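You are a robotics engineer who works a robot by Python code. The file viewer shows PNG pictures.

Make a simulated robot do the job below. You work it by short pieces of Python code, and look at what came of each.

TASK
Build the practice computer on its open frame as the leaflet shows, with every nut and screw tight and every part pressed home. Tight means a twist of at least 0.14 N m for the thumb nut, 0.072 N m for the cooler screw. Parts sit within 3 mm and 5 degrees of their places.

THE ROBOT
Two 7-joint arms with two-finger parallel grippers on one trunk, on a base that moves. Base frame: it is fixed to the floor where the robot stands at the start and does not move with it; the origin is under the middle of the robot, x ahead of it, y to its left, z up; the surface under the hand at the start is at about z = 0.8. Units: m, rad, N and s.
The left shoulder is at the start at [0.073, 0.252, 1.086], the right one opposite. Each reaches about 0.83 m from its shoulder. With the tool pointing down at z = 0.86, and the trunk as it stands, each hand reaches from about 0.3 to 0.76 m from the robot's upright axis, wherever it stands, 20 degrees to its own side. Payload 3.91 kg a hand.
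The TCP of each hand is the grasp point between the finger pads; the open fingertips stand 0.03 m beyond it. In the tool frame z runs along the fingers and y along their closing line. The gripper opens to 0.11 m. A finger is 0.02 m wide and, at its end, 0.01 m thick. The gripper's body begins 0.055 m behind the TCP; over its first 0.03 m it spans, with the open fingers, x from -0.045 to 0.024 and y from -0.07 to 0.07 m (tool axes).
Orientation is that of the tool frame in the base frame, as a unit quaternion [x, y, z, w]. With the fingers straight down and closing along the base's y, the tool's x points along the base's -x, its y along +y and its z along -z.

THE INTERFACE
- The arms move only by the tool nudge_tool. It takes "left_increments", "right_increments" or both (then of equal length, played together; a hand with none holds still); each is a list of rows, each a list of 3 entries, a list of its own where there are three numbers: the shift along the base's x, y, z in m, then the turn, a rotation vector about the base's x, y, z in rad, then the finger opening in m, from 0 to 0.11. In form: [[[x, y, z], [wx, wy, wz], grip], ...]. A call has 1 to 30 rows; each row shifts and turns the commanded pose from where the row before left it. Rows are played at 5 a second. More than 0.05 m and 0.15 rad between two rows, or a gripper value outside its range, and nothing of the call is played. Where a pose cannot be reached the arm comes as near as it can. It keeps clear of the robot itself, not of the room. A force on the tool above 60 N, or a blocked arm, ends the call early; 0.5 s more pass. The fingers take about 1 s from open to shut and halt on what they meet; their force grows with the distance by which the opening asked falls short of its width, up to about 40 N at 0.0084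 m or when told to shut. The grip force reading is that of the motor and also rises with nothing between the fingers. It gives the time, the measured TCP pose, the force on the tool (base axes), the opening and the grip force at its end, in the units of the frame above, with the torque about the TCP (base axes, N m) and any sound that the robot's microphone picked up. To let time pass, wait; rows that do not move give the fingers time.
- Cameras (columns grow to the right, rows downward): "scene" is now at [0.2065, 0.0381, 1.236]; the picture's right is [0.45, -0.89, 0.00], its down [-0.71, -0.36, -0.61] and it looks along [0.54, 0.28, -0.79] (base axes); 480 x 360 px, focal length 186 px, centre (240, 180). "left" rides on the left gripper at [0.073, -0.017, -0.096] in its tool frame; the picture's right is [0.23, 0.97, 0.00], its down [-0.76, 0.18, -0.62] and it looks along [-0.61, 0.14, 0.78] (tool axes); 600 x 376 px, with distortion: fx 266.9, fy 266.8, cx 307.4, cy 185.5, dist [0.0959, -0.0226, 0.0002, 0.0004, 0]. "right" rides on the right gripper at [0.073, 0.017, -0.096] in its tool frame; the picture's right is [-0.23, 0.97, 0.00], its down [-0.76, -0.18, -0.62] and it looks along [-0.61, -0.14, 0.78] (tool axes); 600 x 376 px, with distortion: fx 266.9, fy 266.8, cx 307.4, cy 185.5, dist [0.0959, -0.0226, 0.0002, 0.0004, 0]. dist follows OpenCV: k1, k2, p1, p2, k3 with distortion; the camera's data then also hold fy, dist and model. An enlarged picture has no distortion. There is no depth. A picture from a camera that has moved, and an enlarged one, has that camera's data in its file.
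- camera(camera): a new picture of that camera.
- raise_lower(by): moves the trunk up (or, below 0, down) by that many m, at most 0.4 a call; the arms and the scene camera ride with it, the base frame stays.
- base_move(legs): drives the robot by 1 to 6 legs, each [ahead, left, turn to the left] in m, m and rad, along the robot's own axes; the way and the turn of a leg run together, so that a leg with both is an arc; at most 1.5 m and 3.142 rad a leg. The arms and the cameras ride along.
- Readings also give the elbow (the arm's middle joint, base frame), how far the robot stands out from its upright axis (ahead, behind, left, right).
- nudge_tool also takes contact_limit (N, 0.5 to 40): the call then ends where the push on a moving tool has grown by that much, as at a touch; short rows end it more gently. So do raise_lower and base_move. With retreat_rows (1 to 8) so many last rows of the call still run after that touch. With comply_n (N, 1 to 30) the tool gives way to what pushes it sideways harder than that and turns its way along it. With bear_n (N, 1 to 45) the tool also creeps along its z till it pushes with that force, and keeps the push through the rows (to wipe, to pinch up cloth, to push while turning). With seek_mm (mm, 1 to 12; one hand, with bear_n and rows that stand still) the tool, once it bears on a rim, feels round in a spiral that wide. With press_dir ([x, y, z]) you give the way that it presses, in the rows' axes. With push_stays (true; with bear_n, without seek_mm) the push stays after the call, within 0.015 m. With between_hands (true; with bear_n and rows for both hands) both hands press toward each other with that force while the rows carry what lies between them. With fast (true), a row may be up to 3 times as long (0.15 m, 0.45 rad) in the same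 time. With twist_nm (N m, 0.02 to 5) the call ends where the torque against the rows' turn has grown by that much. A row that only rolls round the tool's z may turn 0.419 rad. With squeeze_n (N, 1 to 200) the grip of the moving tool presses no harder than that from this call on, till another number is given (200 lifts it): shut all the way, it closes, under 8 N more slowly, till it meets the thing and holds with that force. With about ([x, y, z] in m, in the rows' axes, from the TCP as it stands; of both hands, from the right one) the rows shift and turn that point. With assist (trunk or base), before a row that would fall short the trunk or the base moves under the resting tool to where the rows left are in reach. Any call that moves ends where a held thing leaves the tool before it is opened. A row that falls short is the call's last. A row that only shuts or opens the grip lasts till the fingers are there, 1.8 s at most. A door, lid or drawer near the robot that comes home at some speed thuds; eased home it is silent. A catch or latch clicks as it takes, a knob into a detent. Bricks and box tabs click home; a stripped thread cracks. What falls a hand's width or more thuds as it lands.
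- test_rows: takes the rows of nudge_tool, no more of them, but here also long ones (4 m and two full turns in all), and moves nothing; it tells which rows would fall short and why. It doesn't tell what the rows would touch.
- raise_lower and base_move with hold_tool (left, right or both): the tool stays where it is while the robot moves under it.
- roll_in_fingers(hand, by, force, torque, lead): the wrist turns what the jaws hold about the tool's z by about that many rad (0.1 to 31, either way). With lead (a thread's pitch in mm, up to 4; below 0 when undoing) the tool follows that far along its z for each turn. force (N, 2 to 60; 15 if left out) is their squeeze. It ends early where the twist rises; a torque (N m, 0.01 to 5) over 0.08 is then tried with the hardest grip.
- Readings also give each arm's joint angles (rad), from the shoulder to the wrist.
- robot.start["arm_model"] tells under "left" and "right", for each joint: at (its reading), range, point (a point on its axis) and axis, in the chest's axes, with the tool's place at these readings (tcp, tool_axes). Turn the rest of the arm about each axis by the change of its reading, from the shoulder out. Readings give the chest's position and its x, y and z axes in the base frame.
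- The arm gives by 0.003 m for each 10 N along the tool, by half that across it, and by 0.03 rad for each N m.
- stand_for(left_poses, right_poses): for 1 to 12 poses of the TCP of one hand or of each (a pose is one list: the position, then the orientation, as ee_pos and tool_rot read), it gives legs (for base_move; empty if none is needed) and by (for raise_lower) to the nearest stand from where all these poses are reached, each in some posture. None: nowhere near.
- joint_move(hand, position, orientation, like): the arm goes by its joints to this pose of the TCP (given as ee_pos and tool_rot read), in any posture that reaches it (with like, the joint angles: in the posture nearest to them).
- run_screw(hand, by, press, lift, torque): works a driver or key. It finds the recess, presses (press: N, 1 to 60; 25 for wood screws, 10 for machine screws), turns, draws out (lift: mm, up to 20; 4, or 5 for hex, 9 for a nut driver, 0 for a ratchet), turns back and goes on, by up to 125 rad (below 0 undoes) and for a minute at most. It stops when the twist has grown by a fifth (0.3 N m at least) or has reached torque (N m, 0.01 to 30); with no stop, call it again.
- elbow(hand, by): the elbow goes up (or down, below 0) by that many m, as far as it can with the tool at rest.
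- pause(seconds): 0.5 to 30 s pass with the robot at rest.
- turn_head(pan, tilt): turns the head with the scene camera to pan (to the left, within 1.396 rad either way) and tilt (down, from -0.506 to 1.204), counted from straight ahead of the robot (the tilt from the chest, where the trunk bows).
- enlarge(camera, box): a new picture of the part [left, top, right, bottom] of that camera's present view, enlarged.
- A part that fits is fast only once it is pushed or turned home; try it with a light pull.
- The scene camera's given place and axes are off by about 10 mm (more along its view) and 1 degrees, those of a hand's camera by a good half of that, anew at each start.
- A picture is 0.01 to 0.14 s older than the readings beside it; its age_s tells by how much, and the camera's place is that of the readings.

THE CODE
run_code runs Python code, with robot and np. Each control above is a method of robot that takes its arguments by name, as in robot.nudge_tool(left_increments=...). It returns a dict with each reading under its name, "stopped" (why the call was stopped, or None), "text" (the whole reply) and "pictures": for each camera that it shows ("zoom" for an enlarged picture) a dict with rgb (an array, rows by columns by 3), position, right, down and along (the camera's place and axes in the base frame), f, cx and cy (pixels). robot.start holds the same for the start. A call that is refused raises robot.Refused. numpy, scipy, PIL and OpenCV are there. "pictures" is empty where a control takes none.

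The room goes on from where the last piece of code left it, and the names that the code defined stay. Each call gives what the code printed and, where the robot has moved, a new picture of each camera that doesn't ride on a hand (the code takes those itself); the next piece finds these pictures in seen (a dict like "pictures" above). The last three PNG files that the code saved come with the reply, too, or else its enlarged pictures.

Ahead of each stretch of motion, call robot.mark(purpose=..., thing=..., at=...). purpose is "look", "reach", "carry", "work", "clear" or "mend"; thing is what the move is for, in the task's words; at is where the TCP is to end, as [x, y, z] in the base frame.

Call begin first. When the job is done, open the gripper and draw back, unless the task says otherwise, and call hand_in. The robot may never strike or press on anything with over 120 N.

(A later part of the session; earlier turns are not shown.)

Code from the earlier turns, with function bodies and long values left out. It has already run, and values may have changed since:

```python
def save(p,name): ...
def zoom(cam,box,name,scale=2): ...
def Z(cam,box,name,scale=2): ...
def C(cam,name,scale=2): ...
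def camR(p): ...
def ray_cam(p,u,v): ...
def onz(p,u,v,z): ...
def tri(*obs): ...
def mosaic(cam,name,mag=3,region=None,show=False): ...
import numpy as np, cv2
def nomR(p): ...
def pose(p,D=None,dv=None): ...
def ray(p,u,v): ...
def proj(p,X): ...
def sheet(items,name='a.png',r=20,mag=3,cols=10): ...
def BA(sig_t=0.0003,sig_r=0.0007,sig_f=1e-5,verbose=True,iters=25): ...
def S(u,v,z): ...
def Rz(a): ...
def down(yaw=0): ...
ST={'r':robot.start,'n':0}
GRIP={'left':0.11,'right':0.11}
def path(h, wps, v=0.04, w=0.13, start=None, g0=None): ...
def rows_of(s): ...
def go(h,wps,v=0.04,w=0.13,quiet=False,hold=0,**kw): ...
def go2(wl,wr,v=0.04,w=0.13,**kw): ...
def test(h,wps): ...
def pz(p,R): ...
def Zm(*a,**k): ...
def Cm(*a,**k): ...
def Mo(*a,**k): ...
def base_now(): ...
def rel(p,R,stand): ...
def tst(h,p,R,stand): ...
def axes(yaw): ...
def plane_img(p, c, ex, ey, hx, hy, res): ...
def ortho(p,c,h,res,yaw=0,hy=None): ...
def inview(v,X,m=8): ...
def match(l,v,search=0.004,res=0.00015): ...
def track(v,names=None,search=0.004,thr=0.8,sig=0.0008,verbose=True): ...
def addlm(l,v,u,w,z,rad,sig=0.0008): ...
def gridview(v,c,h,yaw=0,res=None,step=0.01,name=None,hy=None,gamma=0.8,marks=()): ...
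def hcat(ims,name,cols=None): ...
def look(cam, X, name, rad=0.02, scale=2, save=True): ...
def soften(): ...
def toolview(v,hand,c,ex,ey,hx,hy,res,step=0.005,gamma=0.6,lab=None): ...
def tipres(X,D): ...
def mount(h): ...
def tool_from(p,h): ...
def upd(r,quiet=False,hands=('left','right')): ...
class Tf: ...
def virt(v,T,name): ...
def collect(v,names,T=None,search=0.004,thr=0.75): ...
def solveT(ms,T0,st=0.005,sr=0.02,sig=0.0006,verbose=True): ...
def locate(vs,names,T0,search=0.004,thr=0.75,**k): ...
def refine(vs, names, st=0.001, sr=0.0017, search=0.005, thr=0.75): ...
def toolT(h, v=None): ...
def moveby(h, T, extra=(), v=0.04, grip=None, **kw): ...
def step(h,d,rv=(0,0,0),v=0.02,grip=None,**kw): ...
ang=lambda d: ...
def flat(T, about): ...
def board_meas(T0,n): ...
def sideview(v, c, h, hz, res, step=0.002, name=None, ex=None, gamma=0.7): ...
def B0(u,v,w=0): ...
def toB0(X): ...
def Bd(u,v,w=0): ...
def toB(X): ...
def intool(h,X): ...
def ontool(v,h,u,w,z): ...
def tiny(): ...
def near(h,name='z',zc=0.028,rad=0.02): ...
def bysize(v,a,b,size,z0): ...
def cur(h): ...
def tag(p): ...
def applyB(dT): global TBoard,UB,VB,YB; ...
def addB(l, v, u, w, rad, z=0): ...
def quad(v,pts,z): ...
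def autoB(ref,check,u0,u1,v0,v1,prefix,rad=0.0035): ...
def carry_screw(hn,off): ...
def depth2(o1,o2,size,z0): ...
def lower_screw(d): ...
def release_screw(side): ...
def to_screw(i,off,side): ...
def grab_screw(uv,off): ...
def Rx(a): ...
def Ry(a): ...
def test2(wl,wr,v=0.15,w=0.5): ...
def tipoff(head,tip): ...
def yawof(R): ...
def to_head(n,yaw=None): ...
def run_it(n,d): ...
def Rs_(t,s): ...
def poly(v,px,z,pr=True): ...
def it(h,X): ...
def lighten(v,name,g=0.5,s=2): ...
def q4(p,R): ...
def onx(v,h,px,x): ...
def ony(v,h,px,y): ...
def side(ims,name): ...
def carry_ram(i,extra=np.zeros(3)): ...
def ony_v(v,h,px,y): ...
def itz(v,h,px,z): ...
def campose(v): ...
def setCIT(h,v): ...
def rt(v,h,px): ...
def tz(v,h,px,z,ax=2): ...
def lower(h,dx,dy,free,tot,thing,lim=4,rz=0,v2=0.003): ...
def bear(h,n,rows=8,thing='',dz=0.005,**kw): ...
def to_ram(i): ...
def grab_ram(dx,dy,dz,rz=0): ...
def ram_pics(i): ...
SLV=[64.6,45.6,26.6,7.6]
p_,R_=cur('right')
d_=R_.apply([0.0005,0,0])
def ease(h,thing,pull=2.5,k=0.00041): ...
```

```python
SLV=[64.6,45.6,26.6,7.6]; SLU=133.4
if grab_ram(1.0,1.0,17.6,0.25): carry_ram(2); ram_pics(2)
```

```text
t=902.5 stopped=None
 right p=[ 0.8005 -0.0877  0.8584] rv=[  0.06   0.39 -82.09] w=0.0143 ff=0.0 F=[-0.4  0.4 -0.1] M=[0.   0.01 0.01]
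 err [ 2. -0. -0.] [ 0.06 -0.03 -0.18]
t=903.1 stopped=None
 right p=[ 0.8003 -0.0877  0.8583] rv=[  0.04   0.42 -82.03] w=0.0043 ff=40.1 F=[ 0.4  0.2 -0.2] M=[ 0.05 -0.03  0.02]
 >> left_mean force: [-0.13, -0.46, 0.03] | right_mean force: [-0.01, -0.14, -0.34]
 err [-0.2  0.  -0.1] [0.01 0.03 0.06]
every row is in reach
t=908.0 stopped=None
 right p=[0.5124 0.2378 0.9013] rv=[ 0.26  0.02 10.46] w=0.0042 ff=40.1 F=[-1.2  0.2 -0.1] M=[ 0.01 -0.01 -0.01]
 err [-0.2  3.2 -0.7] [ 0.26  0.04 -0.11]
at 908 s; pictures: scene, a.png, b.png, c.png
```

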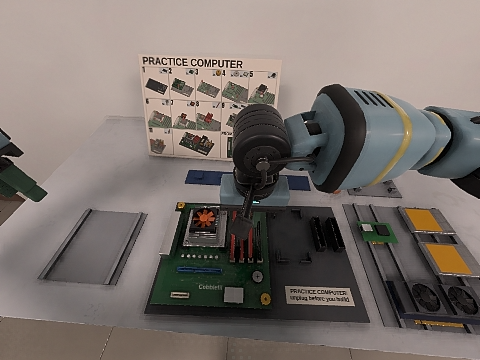

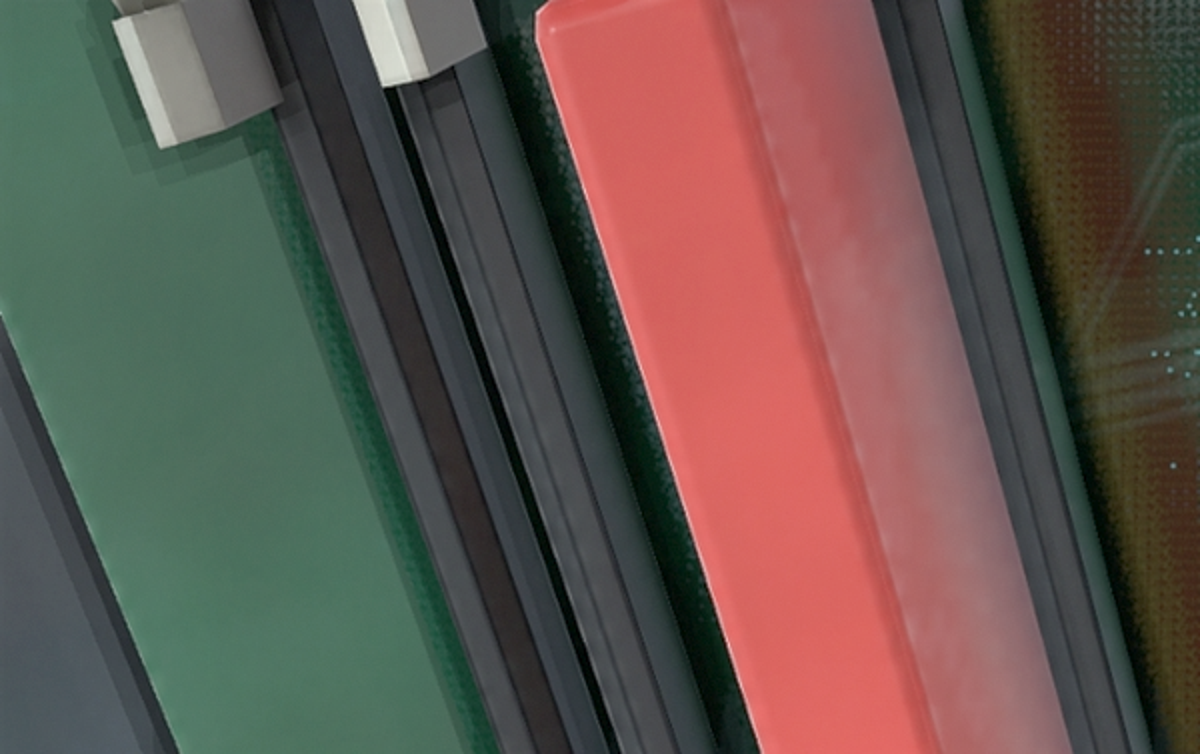

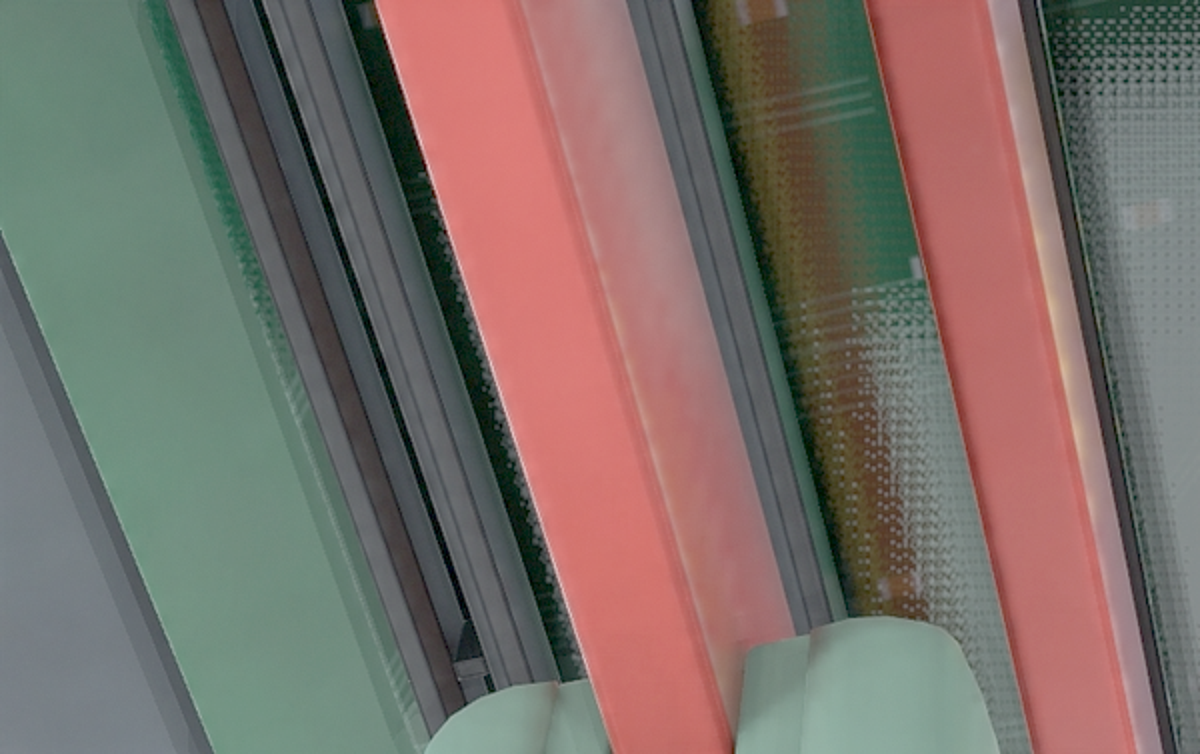

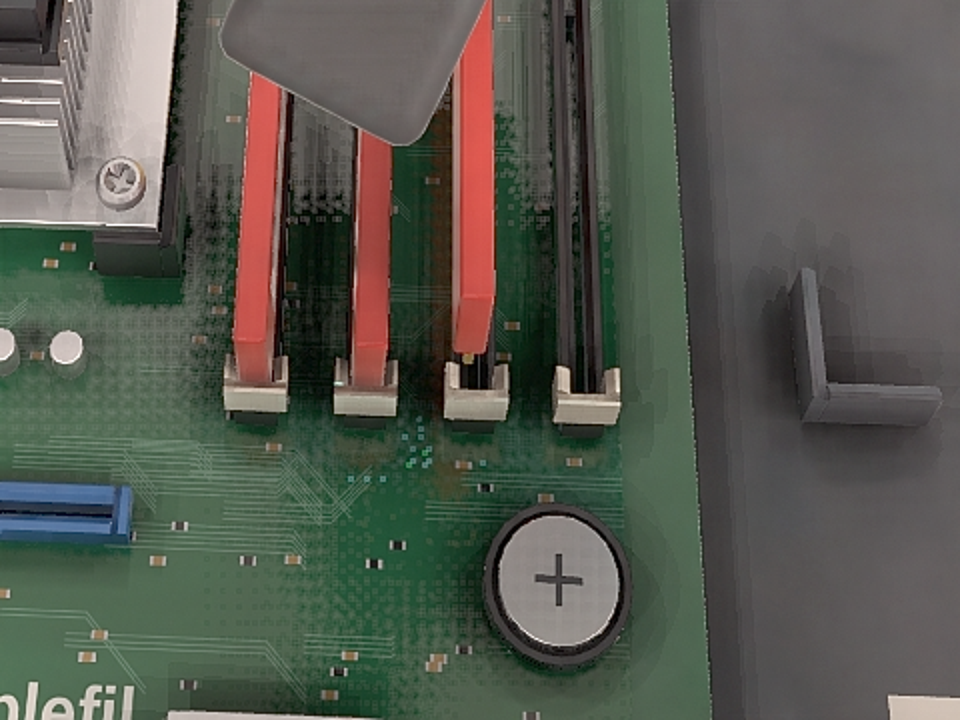

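```python
for z in (71,72):
    print('key',z,tz('z3','right',(470,668),z),'cheek',[tz('z4','right',q,z-10.3) for q in [(160,149),(113,20),(383,87),(412,82)]])
    print('  slot4 L',tz('z3','right',(165,3),z),tz('z3','right',(432,735),z),'R',tz('z3','right',(315,3),z),'s3 R',tz('z3','right',(673,3),z),tz('z3','right',(835,620),z))
    print('  seated',[tz('z3','right',q,z-27.3) for q in [(866,3),(988,3),(1031,750),(1134,750)]])
print('stick',[tz('z4','right',q,23) for q in [(539,14),(560,1),(762,750),(735,50),(937,750)]],[tz('z3','right',q,23) for q in [(376,3),(613,750),(521,3),(730,730)]])
print('hs bottom',[tz('z3','right',q,2.7,1) for q in [(627,3),(795,634)]])
```

```text
key 71 [ -7.   -21.23  71.  ] cheek [array([ 63.59, -26.41,  60.7 ]), array([ 67.64, -26.35,  60.7 ]), array([ 63.65, -17.62,  60.7 ]), array([ 63.57, -16.52,  60.7 ])]
  slot4 L [ 33.73 -25.11  71.  ] [-10.88 -24.96  71.  ] R [ 32.03 -17.28  71.  ] s3 R [27.96  1.4  71.  ] [-8.66  1.45 71.  ]
  seated [array([33.01, 13.74, 43.7 ]), array([31.84, 19.08, 43.7 ]), array([-5.28, 13.65, 43.7 ]), array([-6.43, 18.94, 43.7 ])]
key 72 [ -7.46 -21.5   72.  ] cheek [array([ 63.55, -26.74,  61.7 ]), array([ 67.62, -26.67,  61.7 ]), array([ 63.6 , -17.89,  61.7 ]), array([ 63.52, -16.78,  61.7 ])]
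  slot4 L [ 33.52 -25.41  72.  ] [-11.36 -25.26  72.  ] R [ 31.8  -17.53  72.  ] s3 R [27.71  1.26 72.  ] [-9.13  1.31 72.  ]
  seated [array([32.74, 13.66, 44.7 ]), array([31.57, 19.04, 44.7 ]), array([-5.81, 13.57, 44.7 ]), array([-6.97, 18.9 , 44.7 ])]
stick [array([66.  , -2.51, 23.  ]), array([66.15, -1.84, 23.  ]), array([46.7 , -2.84, 23.  ]), array([64.05,  2.49, 23.  ]), array([45.55,  2.43, 23.  ])] [array([42.49, -2.87, 23.  ]), array([ 9.78, -2.95, 23.  ]), array([41.31,  2.55, 23.  ]), array([ 9.63,  2.43, 23.  ])]
hs bottom [array([34.37,  2.7 , 47.38]), array([ 2.46,  2.7 , 46.55])]
at 908 s; pictures: none, as the robot has not moved
```

```python
lower('right',0.8,-2.3,4,20,'memory stick',lim=7,rz=0.1); ram_pics(2)
```

```text
t=910.0 stopped=stopped in row 8 (right hand): the force on the tool changed by as much as was asked; the commanded pose now lies on the row's line, as far along as the tool got
 right p=[0.5126 0.2343 0.8887] rv=[ 0.31  0.15 10.76] w=0.0042 ff=40.4 F=[ 0.1  0.1 -1.9] M=[ 0.01  0.1  -0.03]
 >> stopped in row 8 (right hand): the force on the tool changed by as much as was asked; the commanded pose now lies on the row's line, as far along as the tool got
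 err [ 0.5 -1.1  7.4] [0.03 0.13 0.2 ]
went down 12.6
at 910 s; pictures: scene, a.png, b.png, c.png
```

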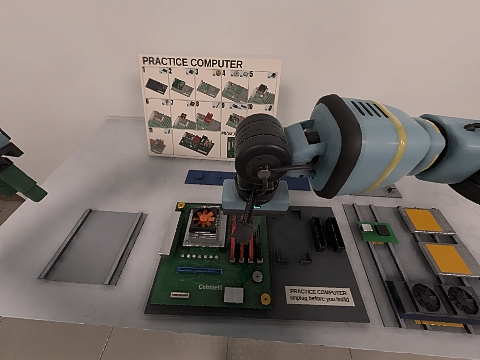

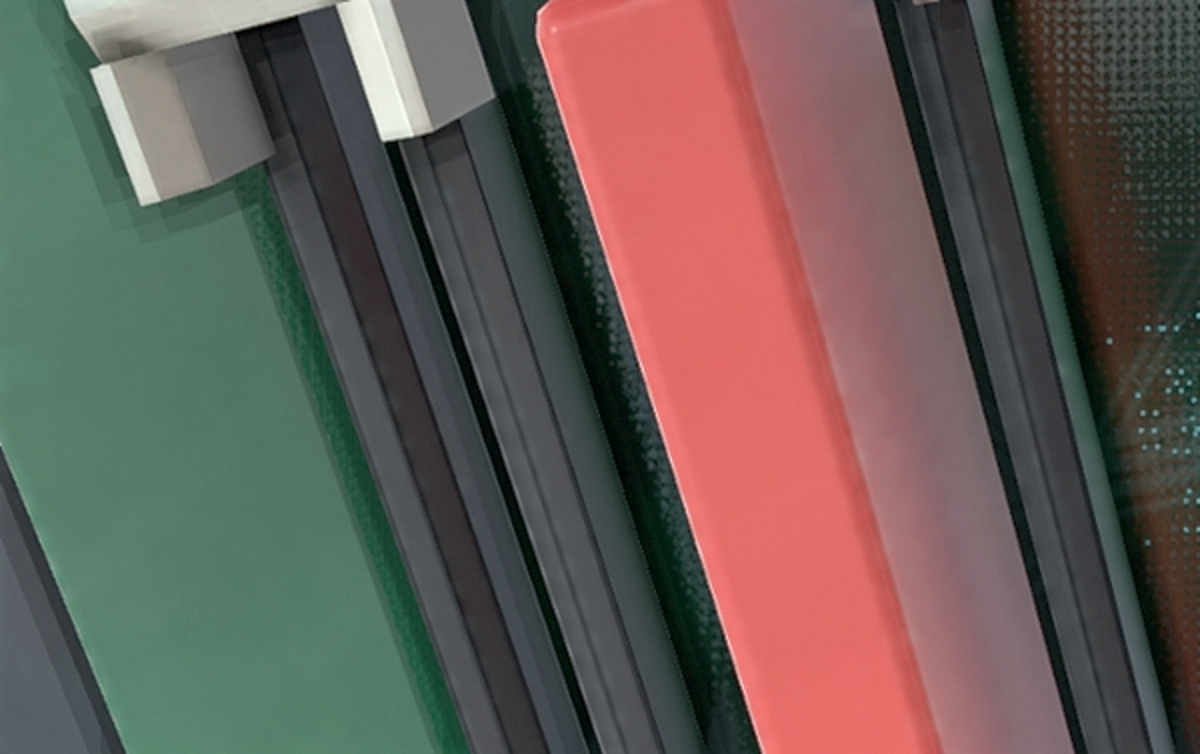

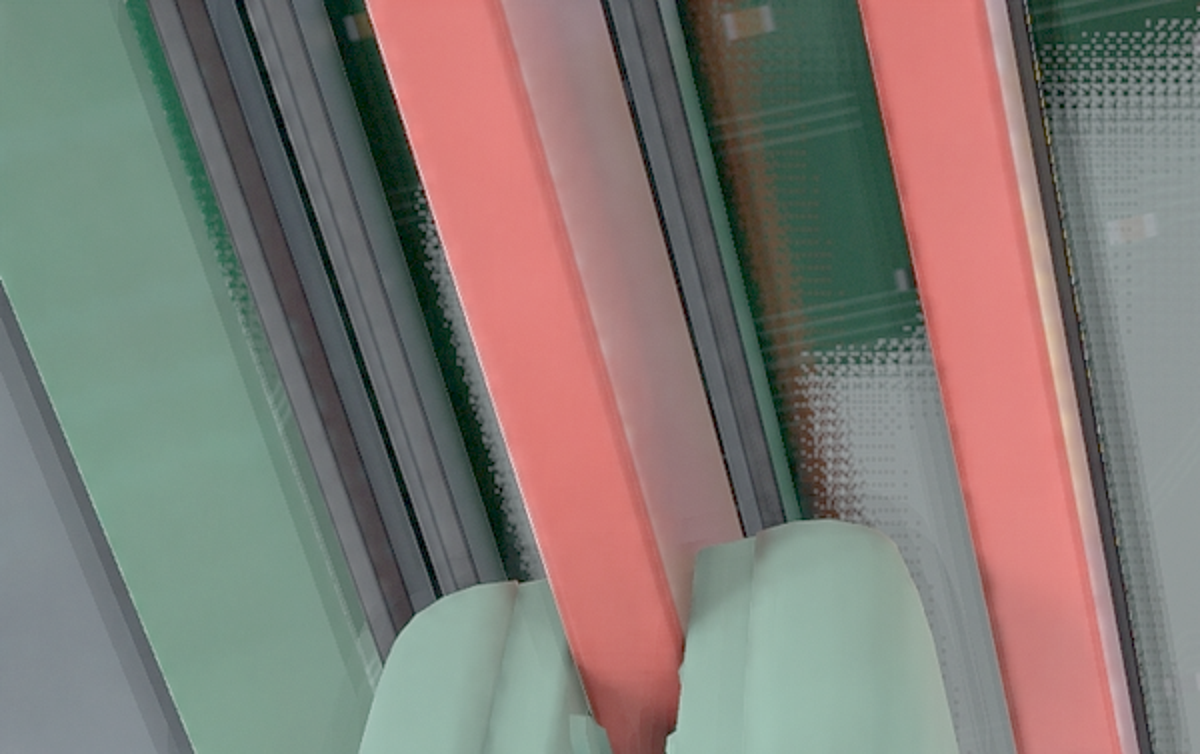

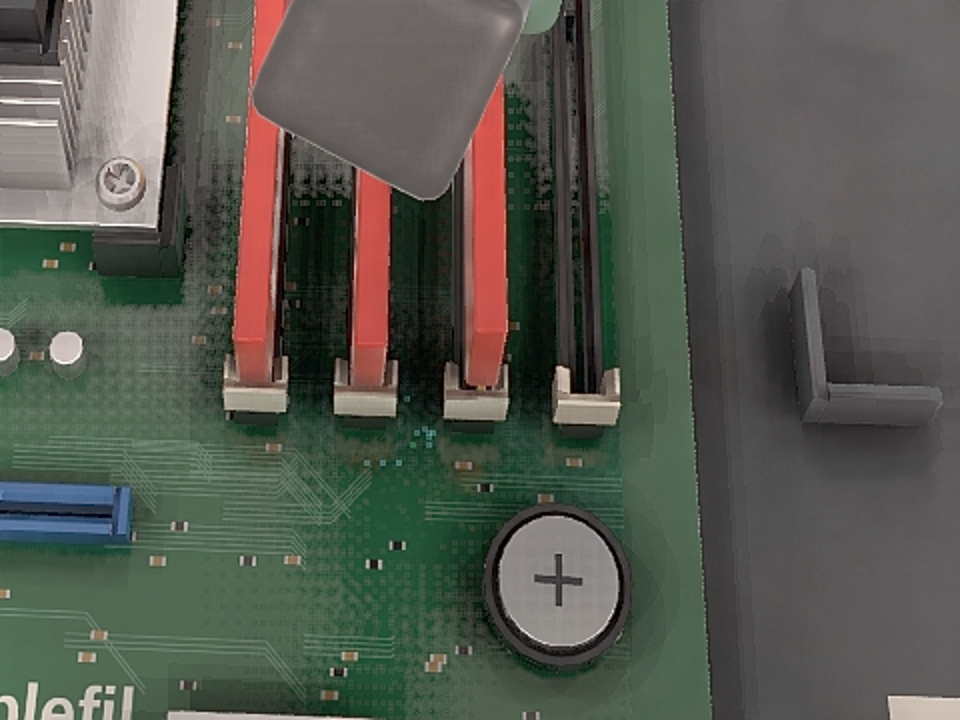

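```python
z=58.9
print('cheek',[tz('z4','right',q,z-10.3) for q in [(141,206),(91,69),(383,141),(412,136)]])
print('  slot4 L',tz('z3','right',(148,3),z),tz('z3','right',(386,655),z),'R',tz('z3','right',(301,3),z),'s3 R',tz('z3','right',(665,3),z),tz('z3','right',(789,520),z))
print('  seated',[tz('z3','right',q,z-27.3) for q in [(859,3),(986,3),(1015,750),(1119,750)]])
print('stick',[tz('z3','right',q,22) for q in [(366,3),(594,710),(500,3),(682,640)]])
```

```text
cheek [array([ 62.72, -23.83,  48.6 ]), array([ 66.76, -23.74,  48.6 ]), array([ 62.73, -14.95,  48.6 ]), array([ 62.66, -13.93,  48.6 ])]
  slot4 L [ 33.35 -22.59  58.9 ] [ -6.42 -22.63  58.9 ] R [ 31.62 -14.64  58.9 ] s3 R [27.5   4.28 58.9 ] [-2.92  3.77 58.9 ]
  seated [array([33.18, 16.3 , 31.6 ]), array([31.99, 21.76, 31.6 ]), array([-5.33, 16.05, 31.6 ]), array([-6.49, 21.35, 31.6 ])]
stick [array([40.22, -2.63, 22.  ]), array([ 6.73, -2.54, 22.  ]), array([39.06,  2.7 , 22.  ]), array([ 9.46,  2.53, 22.  ])]
at 910 s; pictures: none, as the robot has not moved
```

```python
def press(h,dx,dy,n,thing,rz=0,rows=9,dz=0.008):
    p_,R_=cur(h); d_=R_.apply([dx*1e-3,dy*1e-3,0])
    robot.mark(purpose='work',thing=thing,at=(p_+d_-[0,0,dz]).tolist())
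    r_=upd(robot.nudge_tool(**{h+'_increments':[[[d_[0],d_[1],0],[0,0,np.radians(rz)],GRIP[h]]]+[[[0,0,0],[0,0,0],GRIP[h]]]*(rows-1)},bear_n=n),hands=(h,))
    print('moved',((cur(h)[0]-p_)*1000).round(1)); return 'snap' in r_['text'] or 'click' in r_['text']
ok=press('right',0,0.4,25,'memory stick')
look('scene',Bd(70,SLV[2],25),'zs',0.01,save=False); lighten('zs','c',0.7)
```

```text
t=912.0 stopped=None
 right p=[0.5128 0.2344 0.8801] rv=[ 0.47  0.32 10.67] w=0.0042 ff=40.0 F=[ 0.  -0.6 23.5] M=[-0.12  0.4  -0.11]
 >> left_mean force: [-0.02, -0.17, 0.32] | right_mean force: [-0.21, -0.32, 17.9] | heard: snap
moved [ 0.2  0.2 -8.6]
at 912 s; pictures: scene, c.png
```

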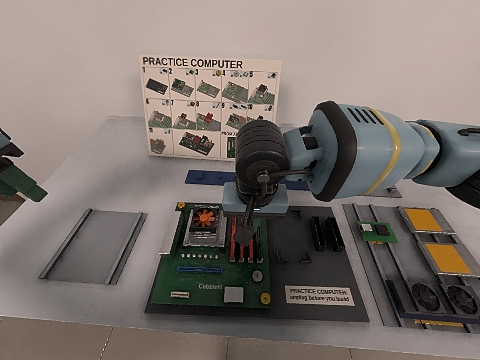

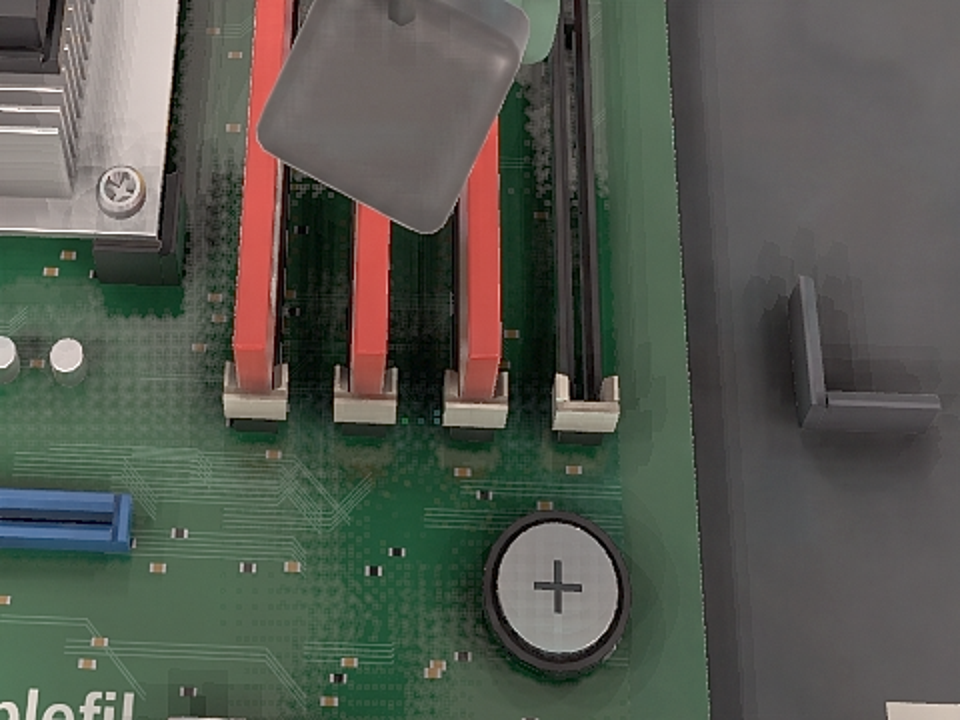

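```python
if ease('right','memory stick',pull=3.5): to_ram(3); look('scene',Bd(135,45,15),'zs',0.085)
```

```text
t=913.3 stopped=None
 right p=[0.5124 0.2349 0.8803] rv=[ 0.2   0.28 10.75] w=0.0042 ff=40.2 F=[ 0.4  0.4 -0.6] M=[-0.03  0.15 -0.09]
 >> left_mean force: [0.1, -0.57, 0.03] | right_mean force: [0.09, 0.28, -0.41]
 err [ -0.4   0.5 -10.9] [-0.27 -0.06  0.08]
moved [-0.4  0.4  0.2]
every row is in reach
t=918.6 stopped=None
 right p=[ 0.8344 -0.0835  0.8753] rv=[ -0.12  -0.04 -81.77] w=0.0194 ff=0.1 F=[ 0.5  0.3 -0.2] M=[-0.01  0.05  0.01]
 err [ 0.6 -1.1 -0.7] [-0.11  0.04  0.23]
at 919 s; pictures: scene, tiny.png, a.png, zs.png
```

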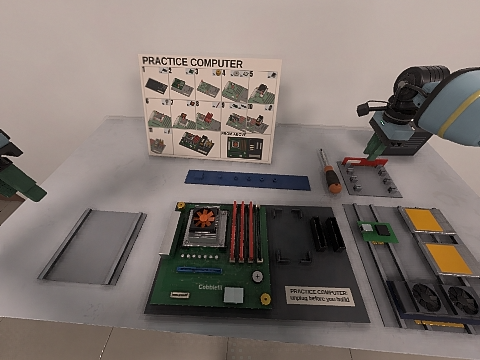

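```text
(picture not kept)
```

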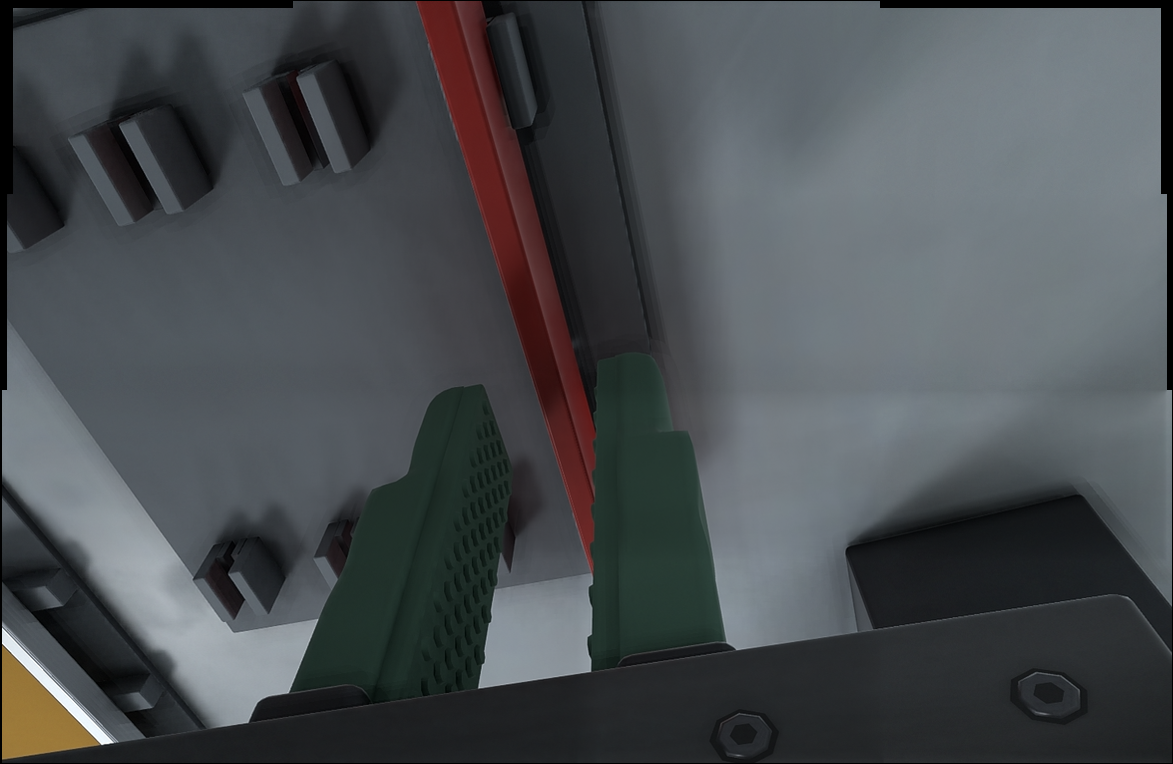

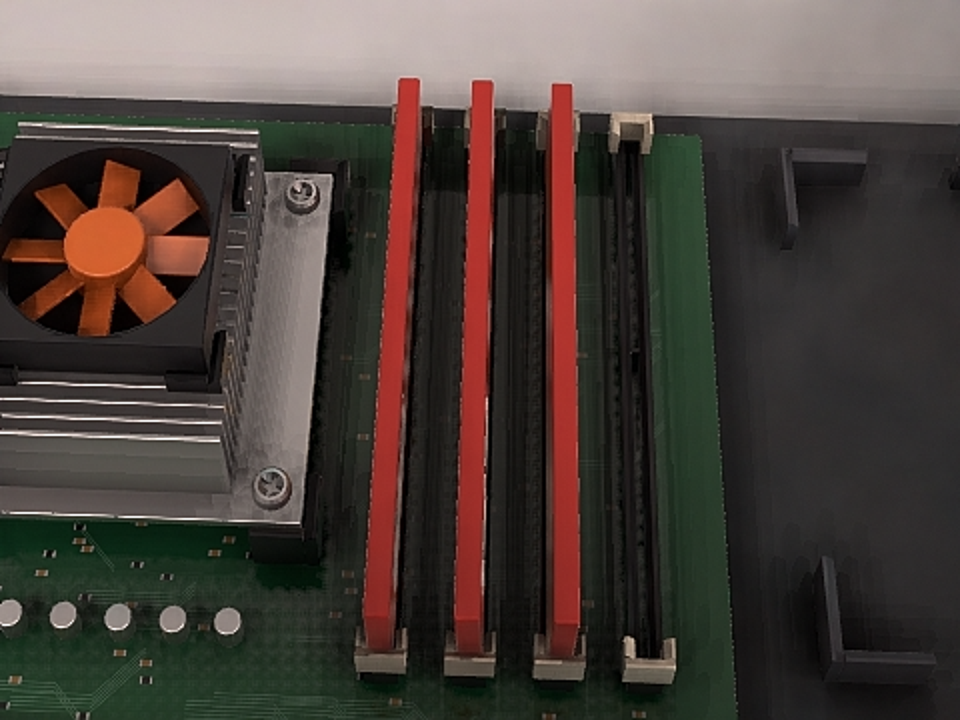

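```python
print([tz('Rg','right',q,39.5) for q in [(417,3),(454,3),(592,572),(535,380),(564,380)]])
print('now',[tz('Rg','right',q,59.0) for q in [(336,173),(284,186),(166,213),(120,226)]])
print('prev',[tz('Rg','right',q,59.8) for q in [(346,170),(295,184),(178,214),(131,226)]])
Mo('right','Rj',3,region=(0,0,600,300),show=False); tiny()
```

```text
[array([65.29, -3.6 , 39.5 ]), array([64.16,  1.58, 39.5 ]), array([-45.06,  -3.31,  39.5 ]), array([ 4.19, -3.06, 39.5 ]), array([ 3.01,  2.32, 39.5 ])]
now [array([ 43.09, -31.61,  59.  ]), array([ 43.04, -41.99,  59.  ]), array([ 43.34, -66.06,  59.  ]), array([ 43.04, -75.98,  59.  ])]
prev [array([ 43.04, -29.88,  59.8 ]), array([ 42.79, -40.17,  59.8 ]), array([ 42.55, -64.39,  59.8 ]), array([ 42.45, -74.43,  59.8 ])]
at 919 s; pictures: tiny.png
```

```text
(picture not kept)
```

```python
if grab_ram(1.2,-0.6,17.0,0.15): carry_ram(3); ram_pics(3)
```

```text
t=920.3 stopped=None
 right p=[ 0.8328 -0.0826  0.8591] rv=[ -0.08  -0.06 -81.74] w=0.0143 ff=0.0 F=[1.1 0.  0. ] M=[0.01 0.   0.04]
 err [-0.8 -0.2  0.8] [ 0.02 -0.04 -0.12]
t=920.9 stopped=None
 right p=[ 0.8328 -0.0825  0.859 ] rv=[ -0.07  -0.06 -81.73] w=0.0044 ff=39.7 F=[0.  0.7 0.1] M=[ 0.01 -0.02  0.  ]
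 >> left_mean force: [-0.26, -0.37, -0.21] | right_mean force: [-0.21, -0.19, -0.05]
 err [ 0.   0.1 -0.1] [ 0.   -0.    0.01]
every row is in reach
t=925.8 stopped=None
 right p=[0.5162 0.2172 0.902 ] rv=[-0.01 -0.07 10.67] w=0.0043 ff=40.3 F=[-1.2  1.1  0.2] M=[ 0.04  0.01 -0.01]
 err [ 0.1  1.3 -0. ] [-0.01 -0.07  0.1 ]
at 926 s; pictures: scene, a.png, b.png, c.png
```

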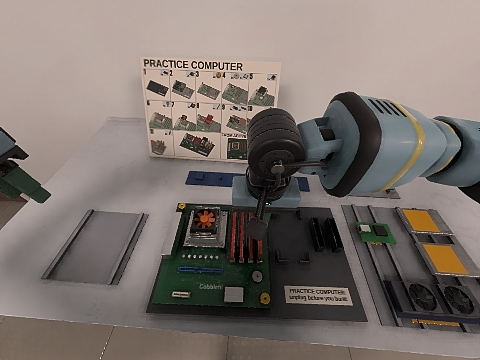

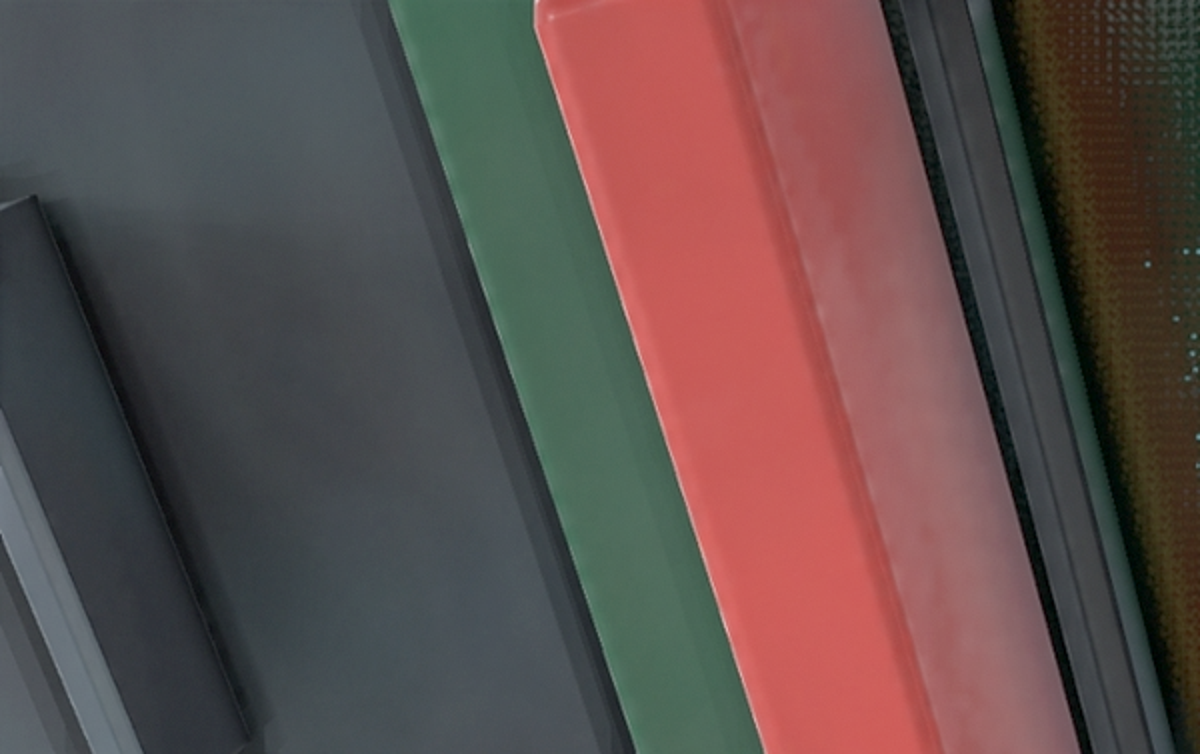

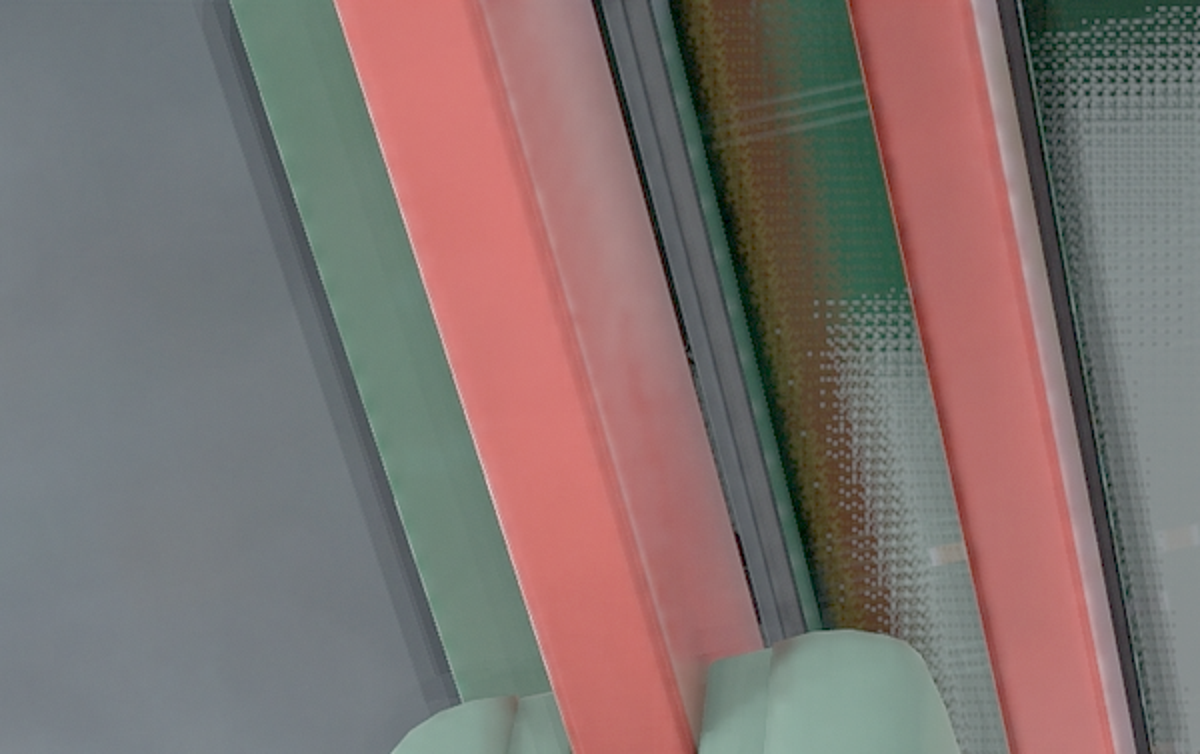

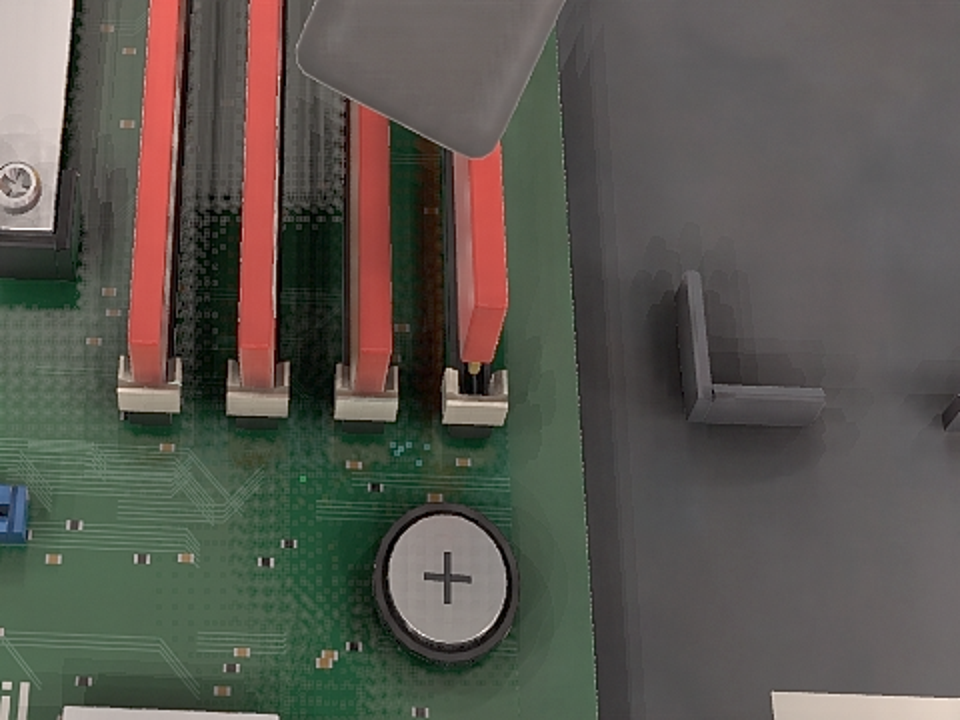

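```python
z=72.0
print('s4 R',tz('z3','right',(649,3),z),tz('z3','right',(808,630),z),[tz('z4','right',q,z) for q in [(968,3),(1154,750)]],'s3 R',tz('z3','right',(1019,3),z),tz('z3','right',(1146,750),z))
print('stick',[tz('z4','right',q,23.3) for q in [(535,5),(766,750),(735,50),(940,750)]],[tz('z3','right',q,23.3) for q in [(333,3),(573,750),(480,3),(690,730)]])
print('hs bottom',[tz('z3','right',q,2.7,1) for q in [(591,3),(764,647)]])
print('top',itz('zs','right',(488,307),0.0233),'hs',itz('zs','right',(477,362),0.0487),'gold',itz('zs','right',(474,373),0.0543))
print('cheek',[itz('zs','right',q,0.0617) for q in [(448,369),(502,371)]],'wall',itz('zs','right',(475,395),0.0617))
print('seated',[itz('zs','right',q,0.0447) for q in [(148,344),(257,347),(375,350)]])
```

```text
s4 R [27.92  2.14 72.  ] [-9.05  1.98 72.  ] [array([60.9 ,  2.51, 72.  ]), array([33.4 ,  2.27, 72.  ])] s3 R [23.73 21.36 72.  ] [-21.41  20.65  72.  ]
stick [array([66.2 , -2.61, 23.3 ]), array([46.61, -2.79, 23.3 ]), array([64.04,  2.43, 23.3 ]), array([45.47,  2.46, 23.3 ])] [array([42.7, -2.9, 23.3]), array([10.33, -2.85, 23.3 ]), array([41.51,  2.55, 23.3 ]), array([10.18,  2.49, 23.3 ])]
hs bottom [array([34.28,  2.7 , 48.92]), array([ 1.36,  2.7 , 48.79])]
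top [65.54  0.21 23.3 ] hs [65.86 -0.27 48.7 ] gold [65.87 -0.26 54.3 ]
cheek [array([62.93,  3.52, 61.7 ]), array([62.98, -5.92, 61.7 ])] wall [67.16 -1.03 61.7 ]
seated [array([65.94, 55.5 , 44.7 ]), array([65.86, 37.12, 44.7 ]), array([65.74, 17.24, 44.7 ])]
at 926 s; pictures: none, as the robot has not moved
```

```python
lower('right',0.3,-1.2,4,20,'memory stick',lim=7,rz=-0.2); ram_pics(3)
```

```text
t=927.8 stopped=stopped in row 8 (right hand): the force on the tool changed by as much as was asked; the commanded pose now lies on the row's line, as far along as the tool got
 right p=[0.5162 0.2159 0.8894] rv=[ 0.03  0.32 10.21] w=0.0043 ff=39.6 F=[-2.  -0.8 -4.8] M=[-0.03  0.07  0.02]
 >> stopped in row 8 (right hand): the force on the tool changed by as much as was asked; the commanded pose now lies on the row's line, as far along as the tool got
 err [ 0.1 -0.1  7.4] [ 0.    0.39 -0.26]
went down 12.6
at 928 s; pictures: scene, a.png, b.png, c.png
```

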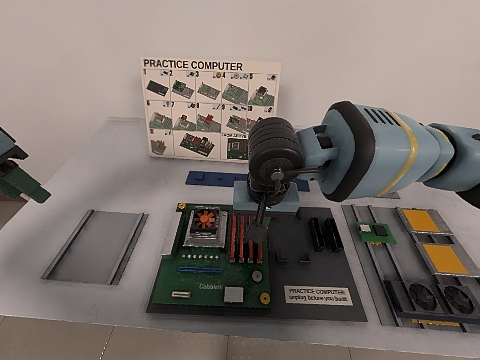

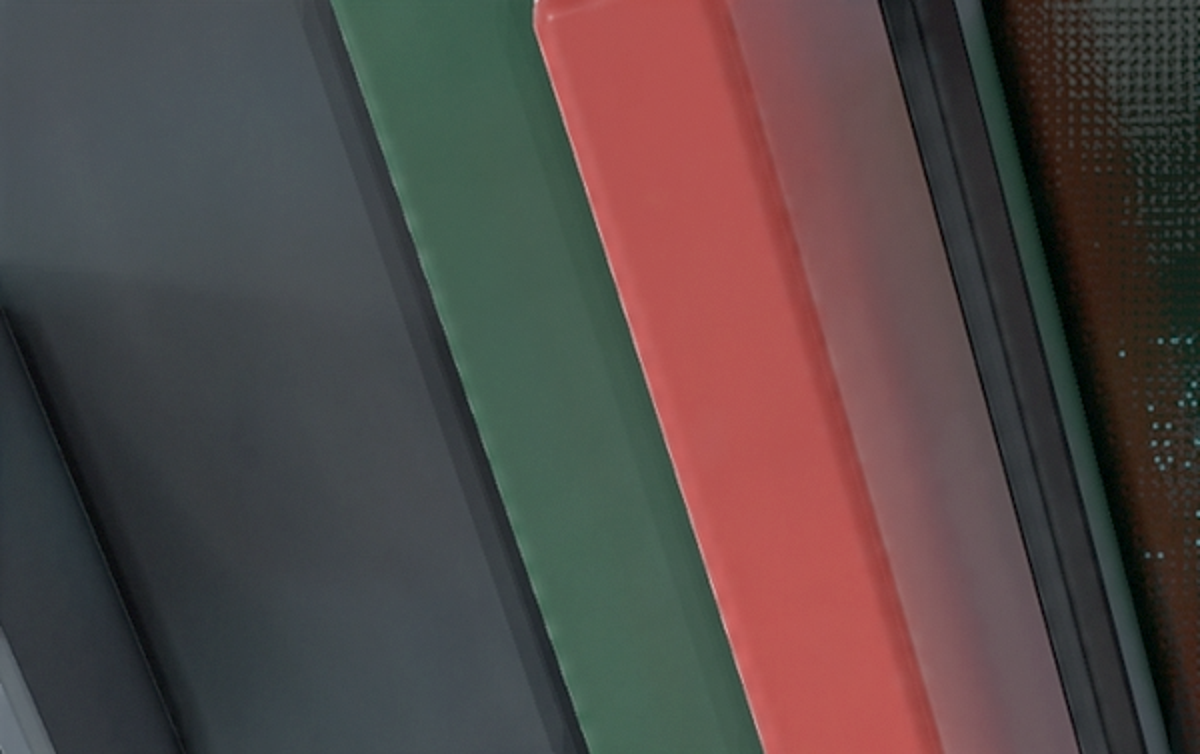

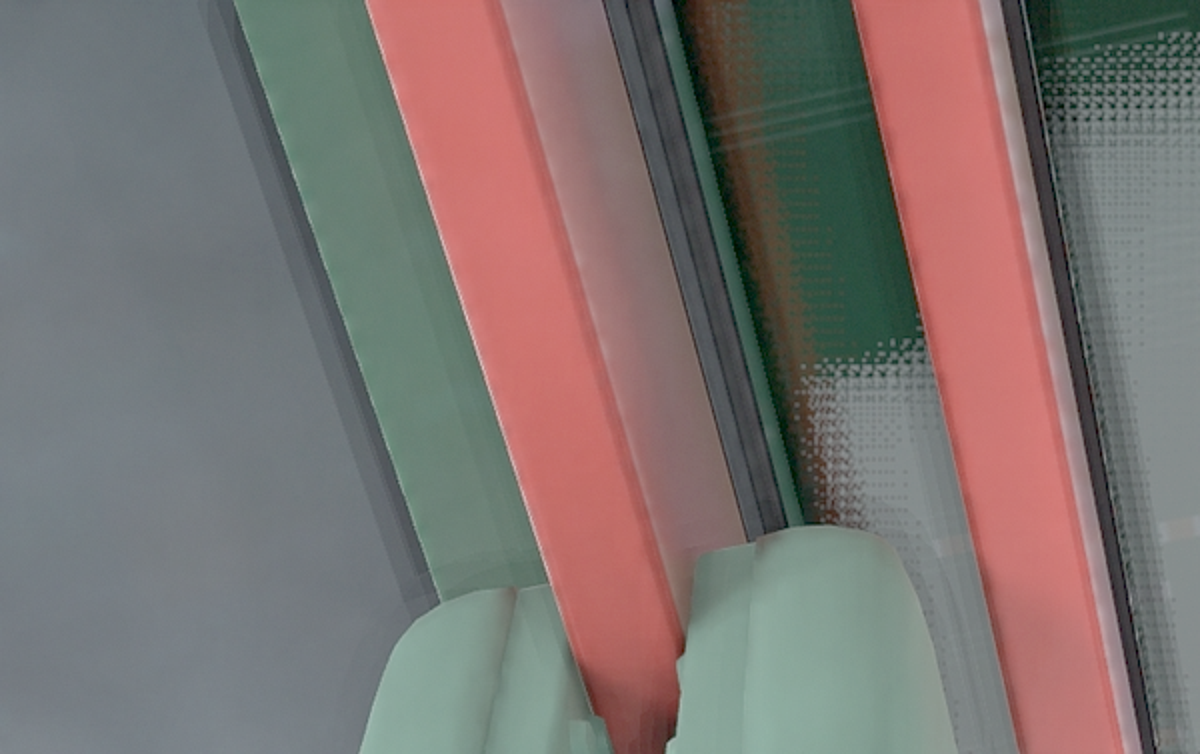

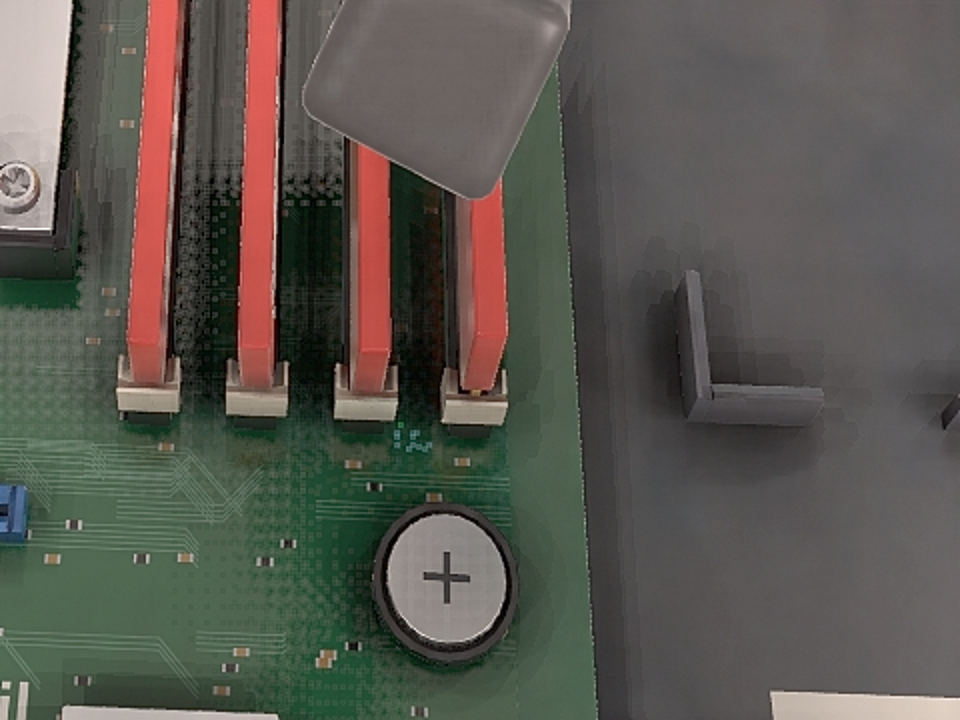

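```python
a_,b_=tz('z3','right',(654,3),59.5),tz('z3','right',(787,528),59.5); print(a_,b_)
off=(a_[1]+b_[1])/2-3.8+0.2; print(off)
if abs(off)<1.0:
    ok=press('right',0.3,off*0.7,25,'memory stick',rz=0.15,rows=10)
    look('scene',Bd(70,SLV[2],25),'zs',0.01,save=False); lighten('zs','c',0.7)
```

```text
[27.71  3.71 59.5 ] [-3.34  3.55 59.5 ]
0.030000000000000082
t=930.0 stopped=None
 right p=[0.516  0.2168 0.8812] rv=[ 0.22 -0.03 10.24] w=0.0043 ff=39.8 F=[-3.6 -1.9 23.8] M=[-0.1   0.08  0.01]
 >> left_mean force: [0.03, 0.12, 0.05] | right_mean force: [-3.95, -2.1, 19.0] | heard: snap
moved [-0.2  1.  -8.2]
at 930 s; pictures: scene, c.png
```

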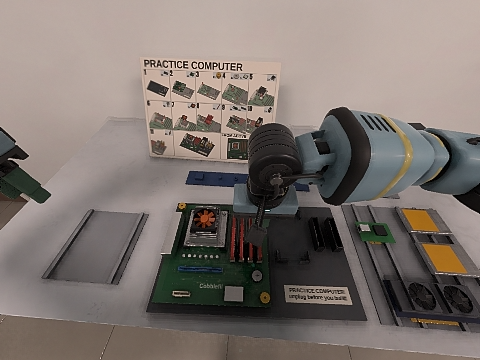

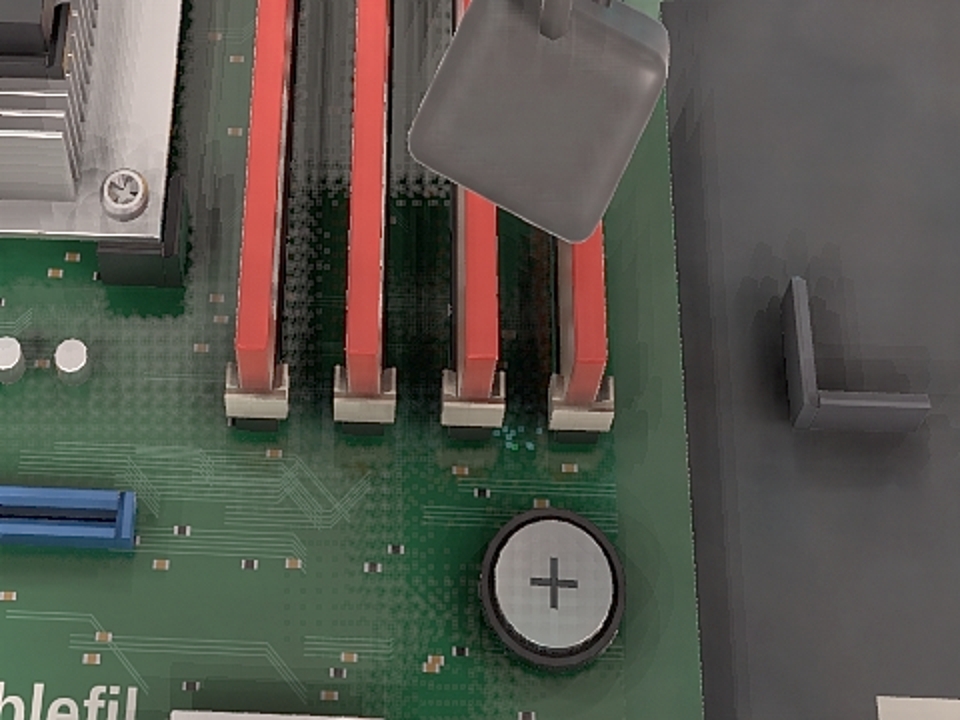

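```python
ease('right','memory stick',pull=3.5)
Mo('scene','Si',5,region=(330,195,480,345),show=False); tiny()
lighten('Si','a',0.6,s=2)
gridview('Si',np.array([0.455,-0.155,0.812]),0.11,8,0.0002,0.01,'b',hy=0.07,gamma=0.55)
```

```text
t=931.3 stopped=None
 right p=[0.5159 0.2167 0.8811] rv=[ 0.03 -0.03 10.21] w=0.0043 ff=40.4 F=[-0.3  0.1  2. ] M=[ 0.04 -0.07  0.02]
 >> left_mean force: [-0.19, -0.1, -0.19] | right_mean force: [-1.27, -0.27, 2.34]
 err [  0.3   0.1 -11.3] [-0.19 -0.02 -0.04]
moved [-0.  -0.1 -0.1]
at 931 s; pictures: scene, tiny.png, a.png, b.png
```

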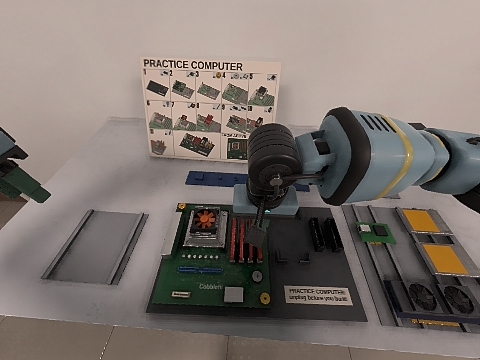

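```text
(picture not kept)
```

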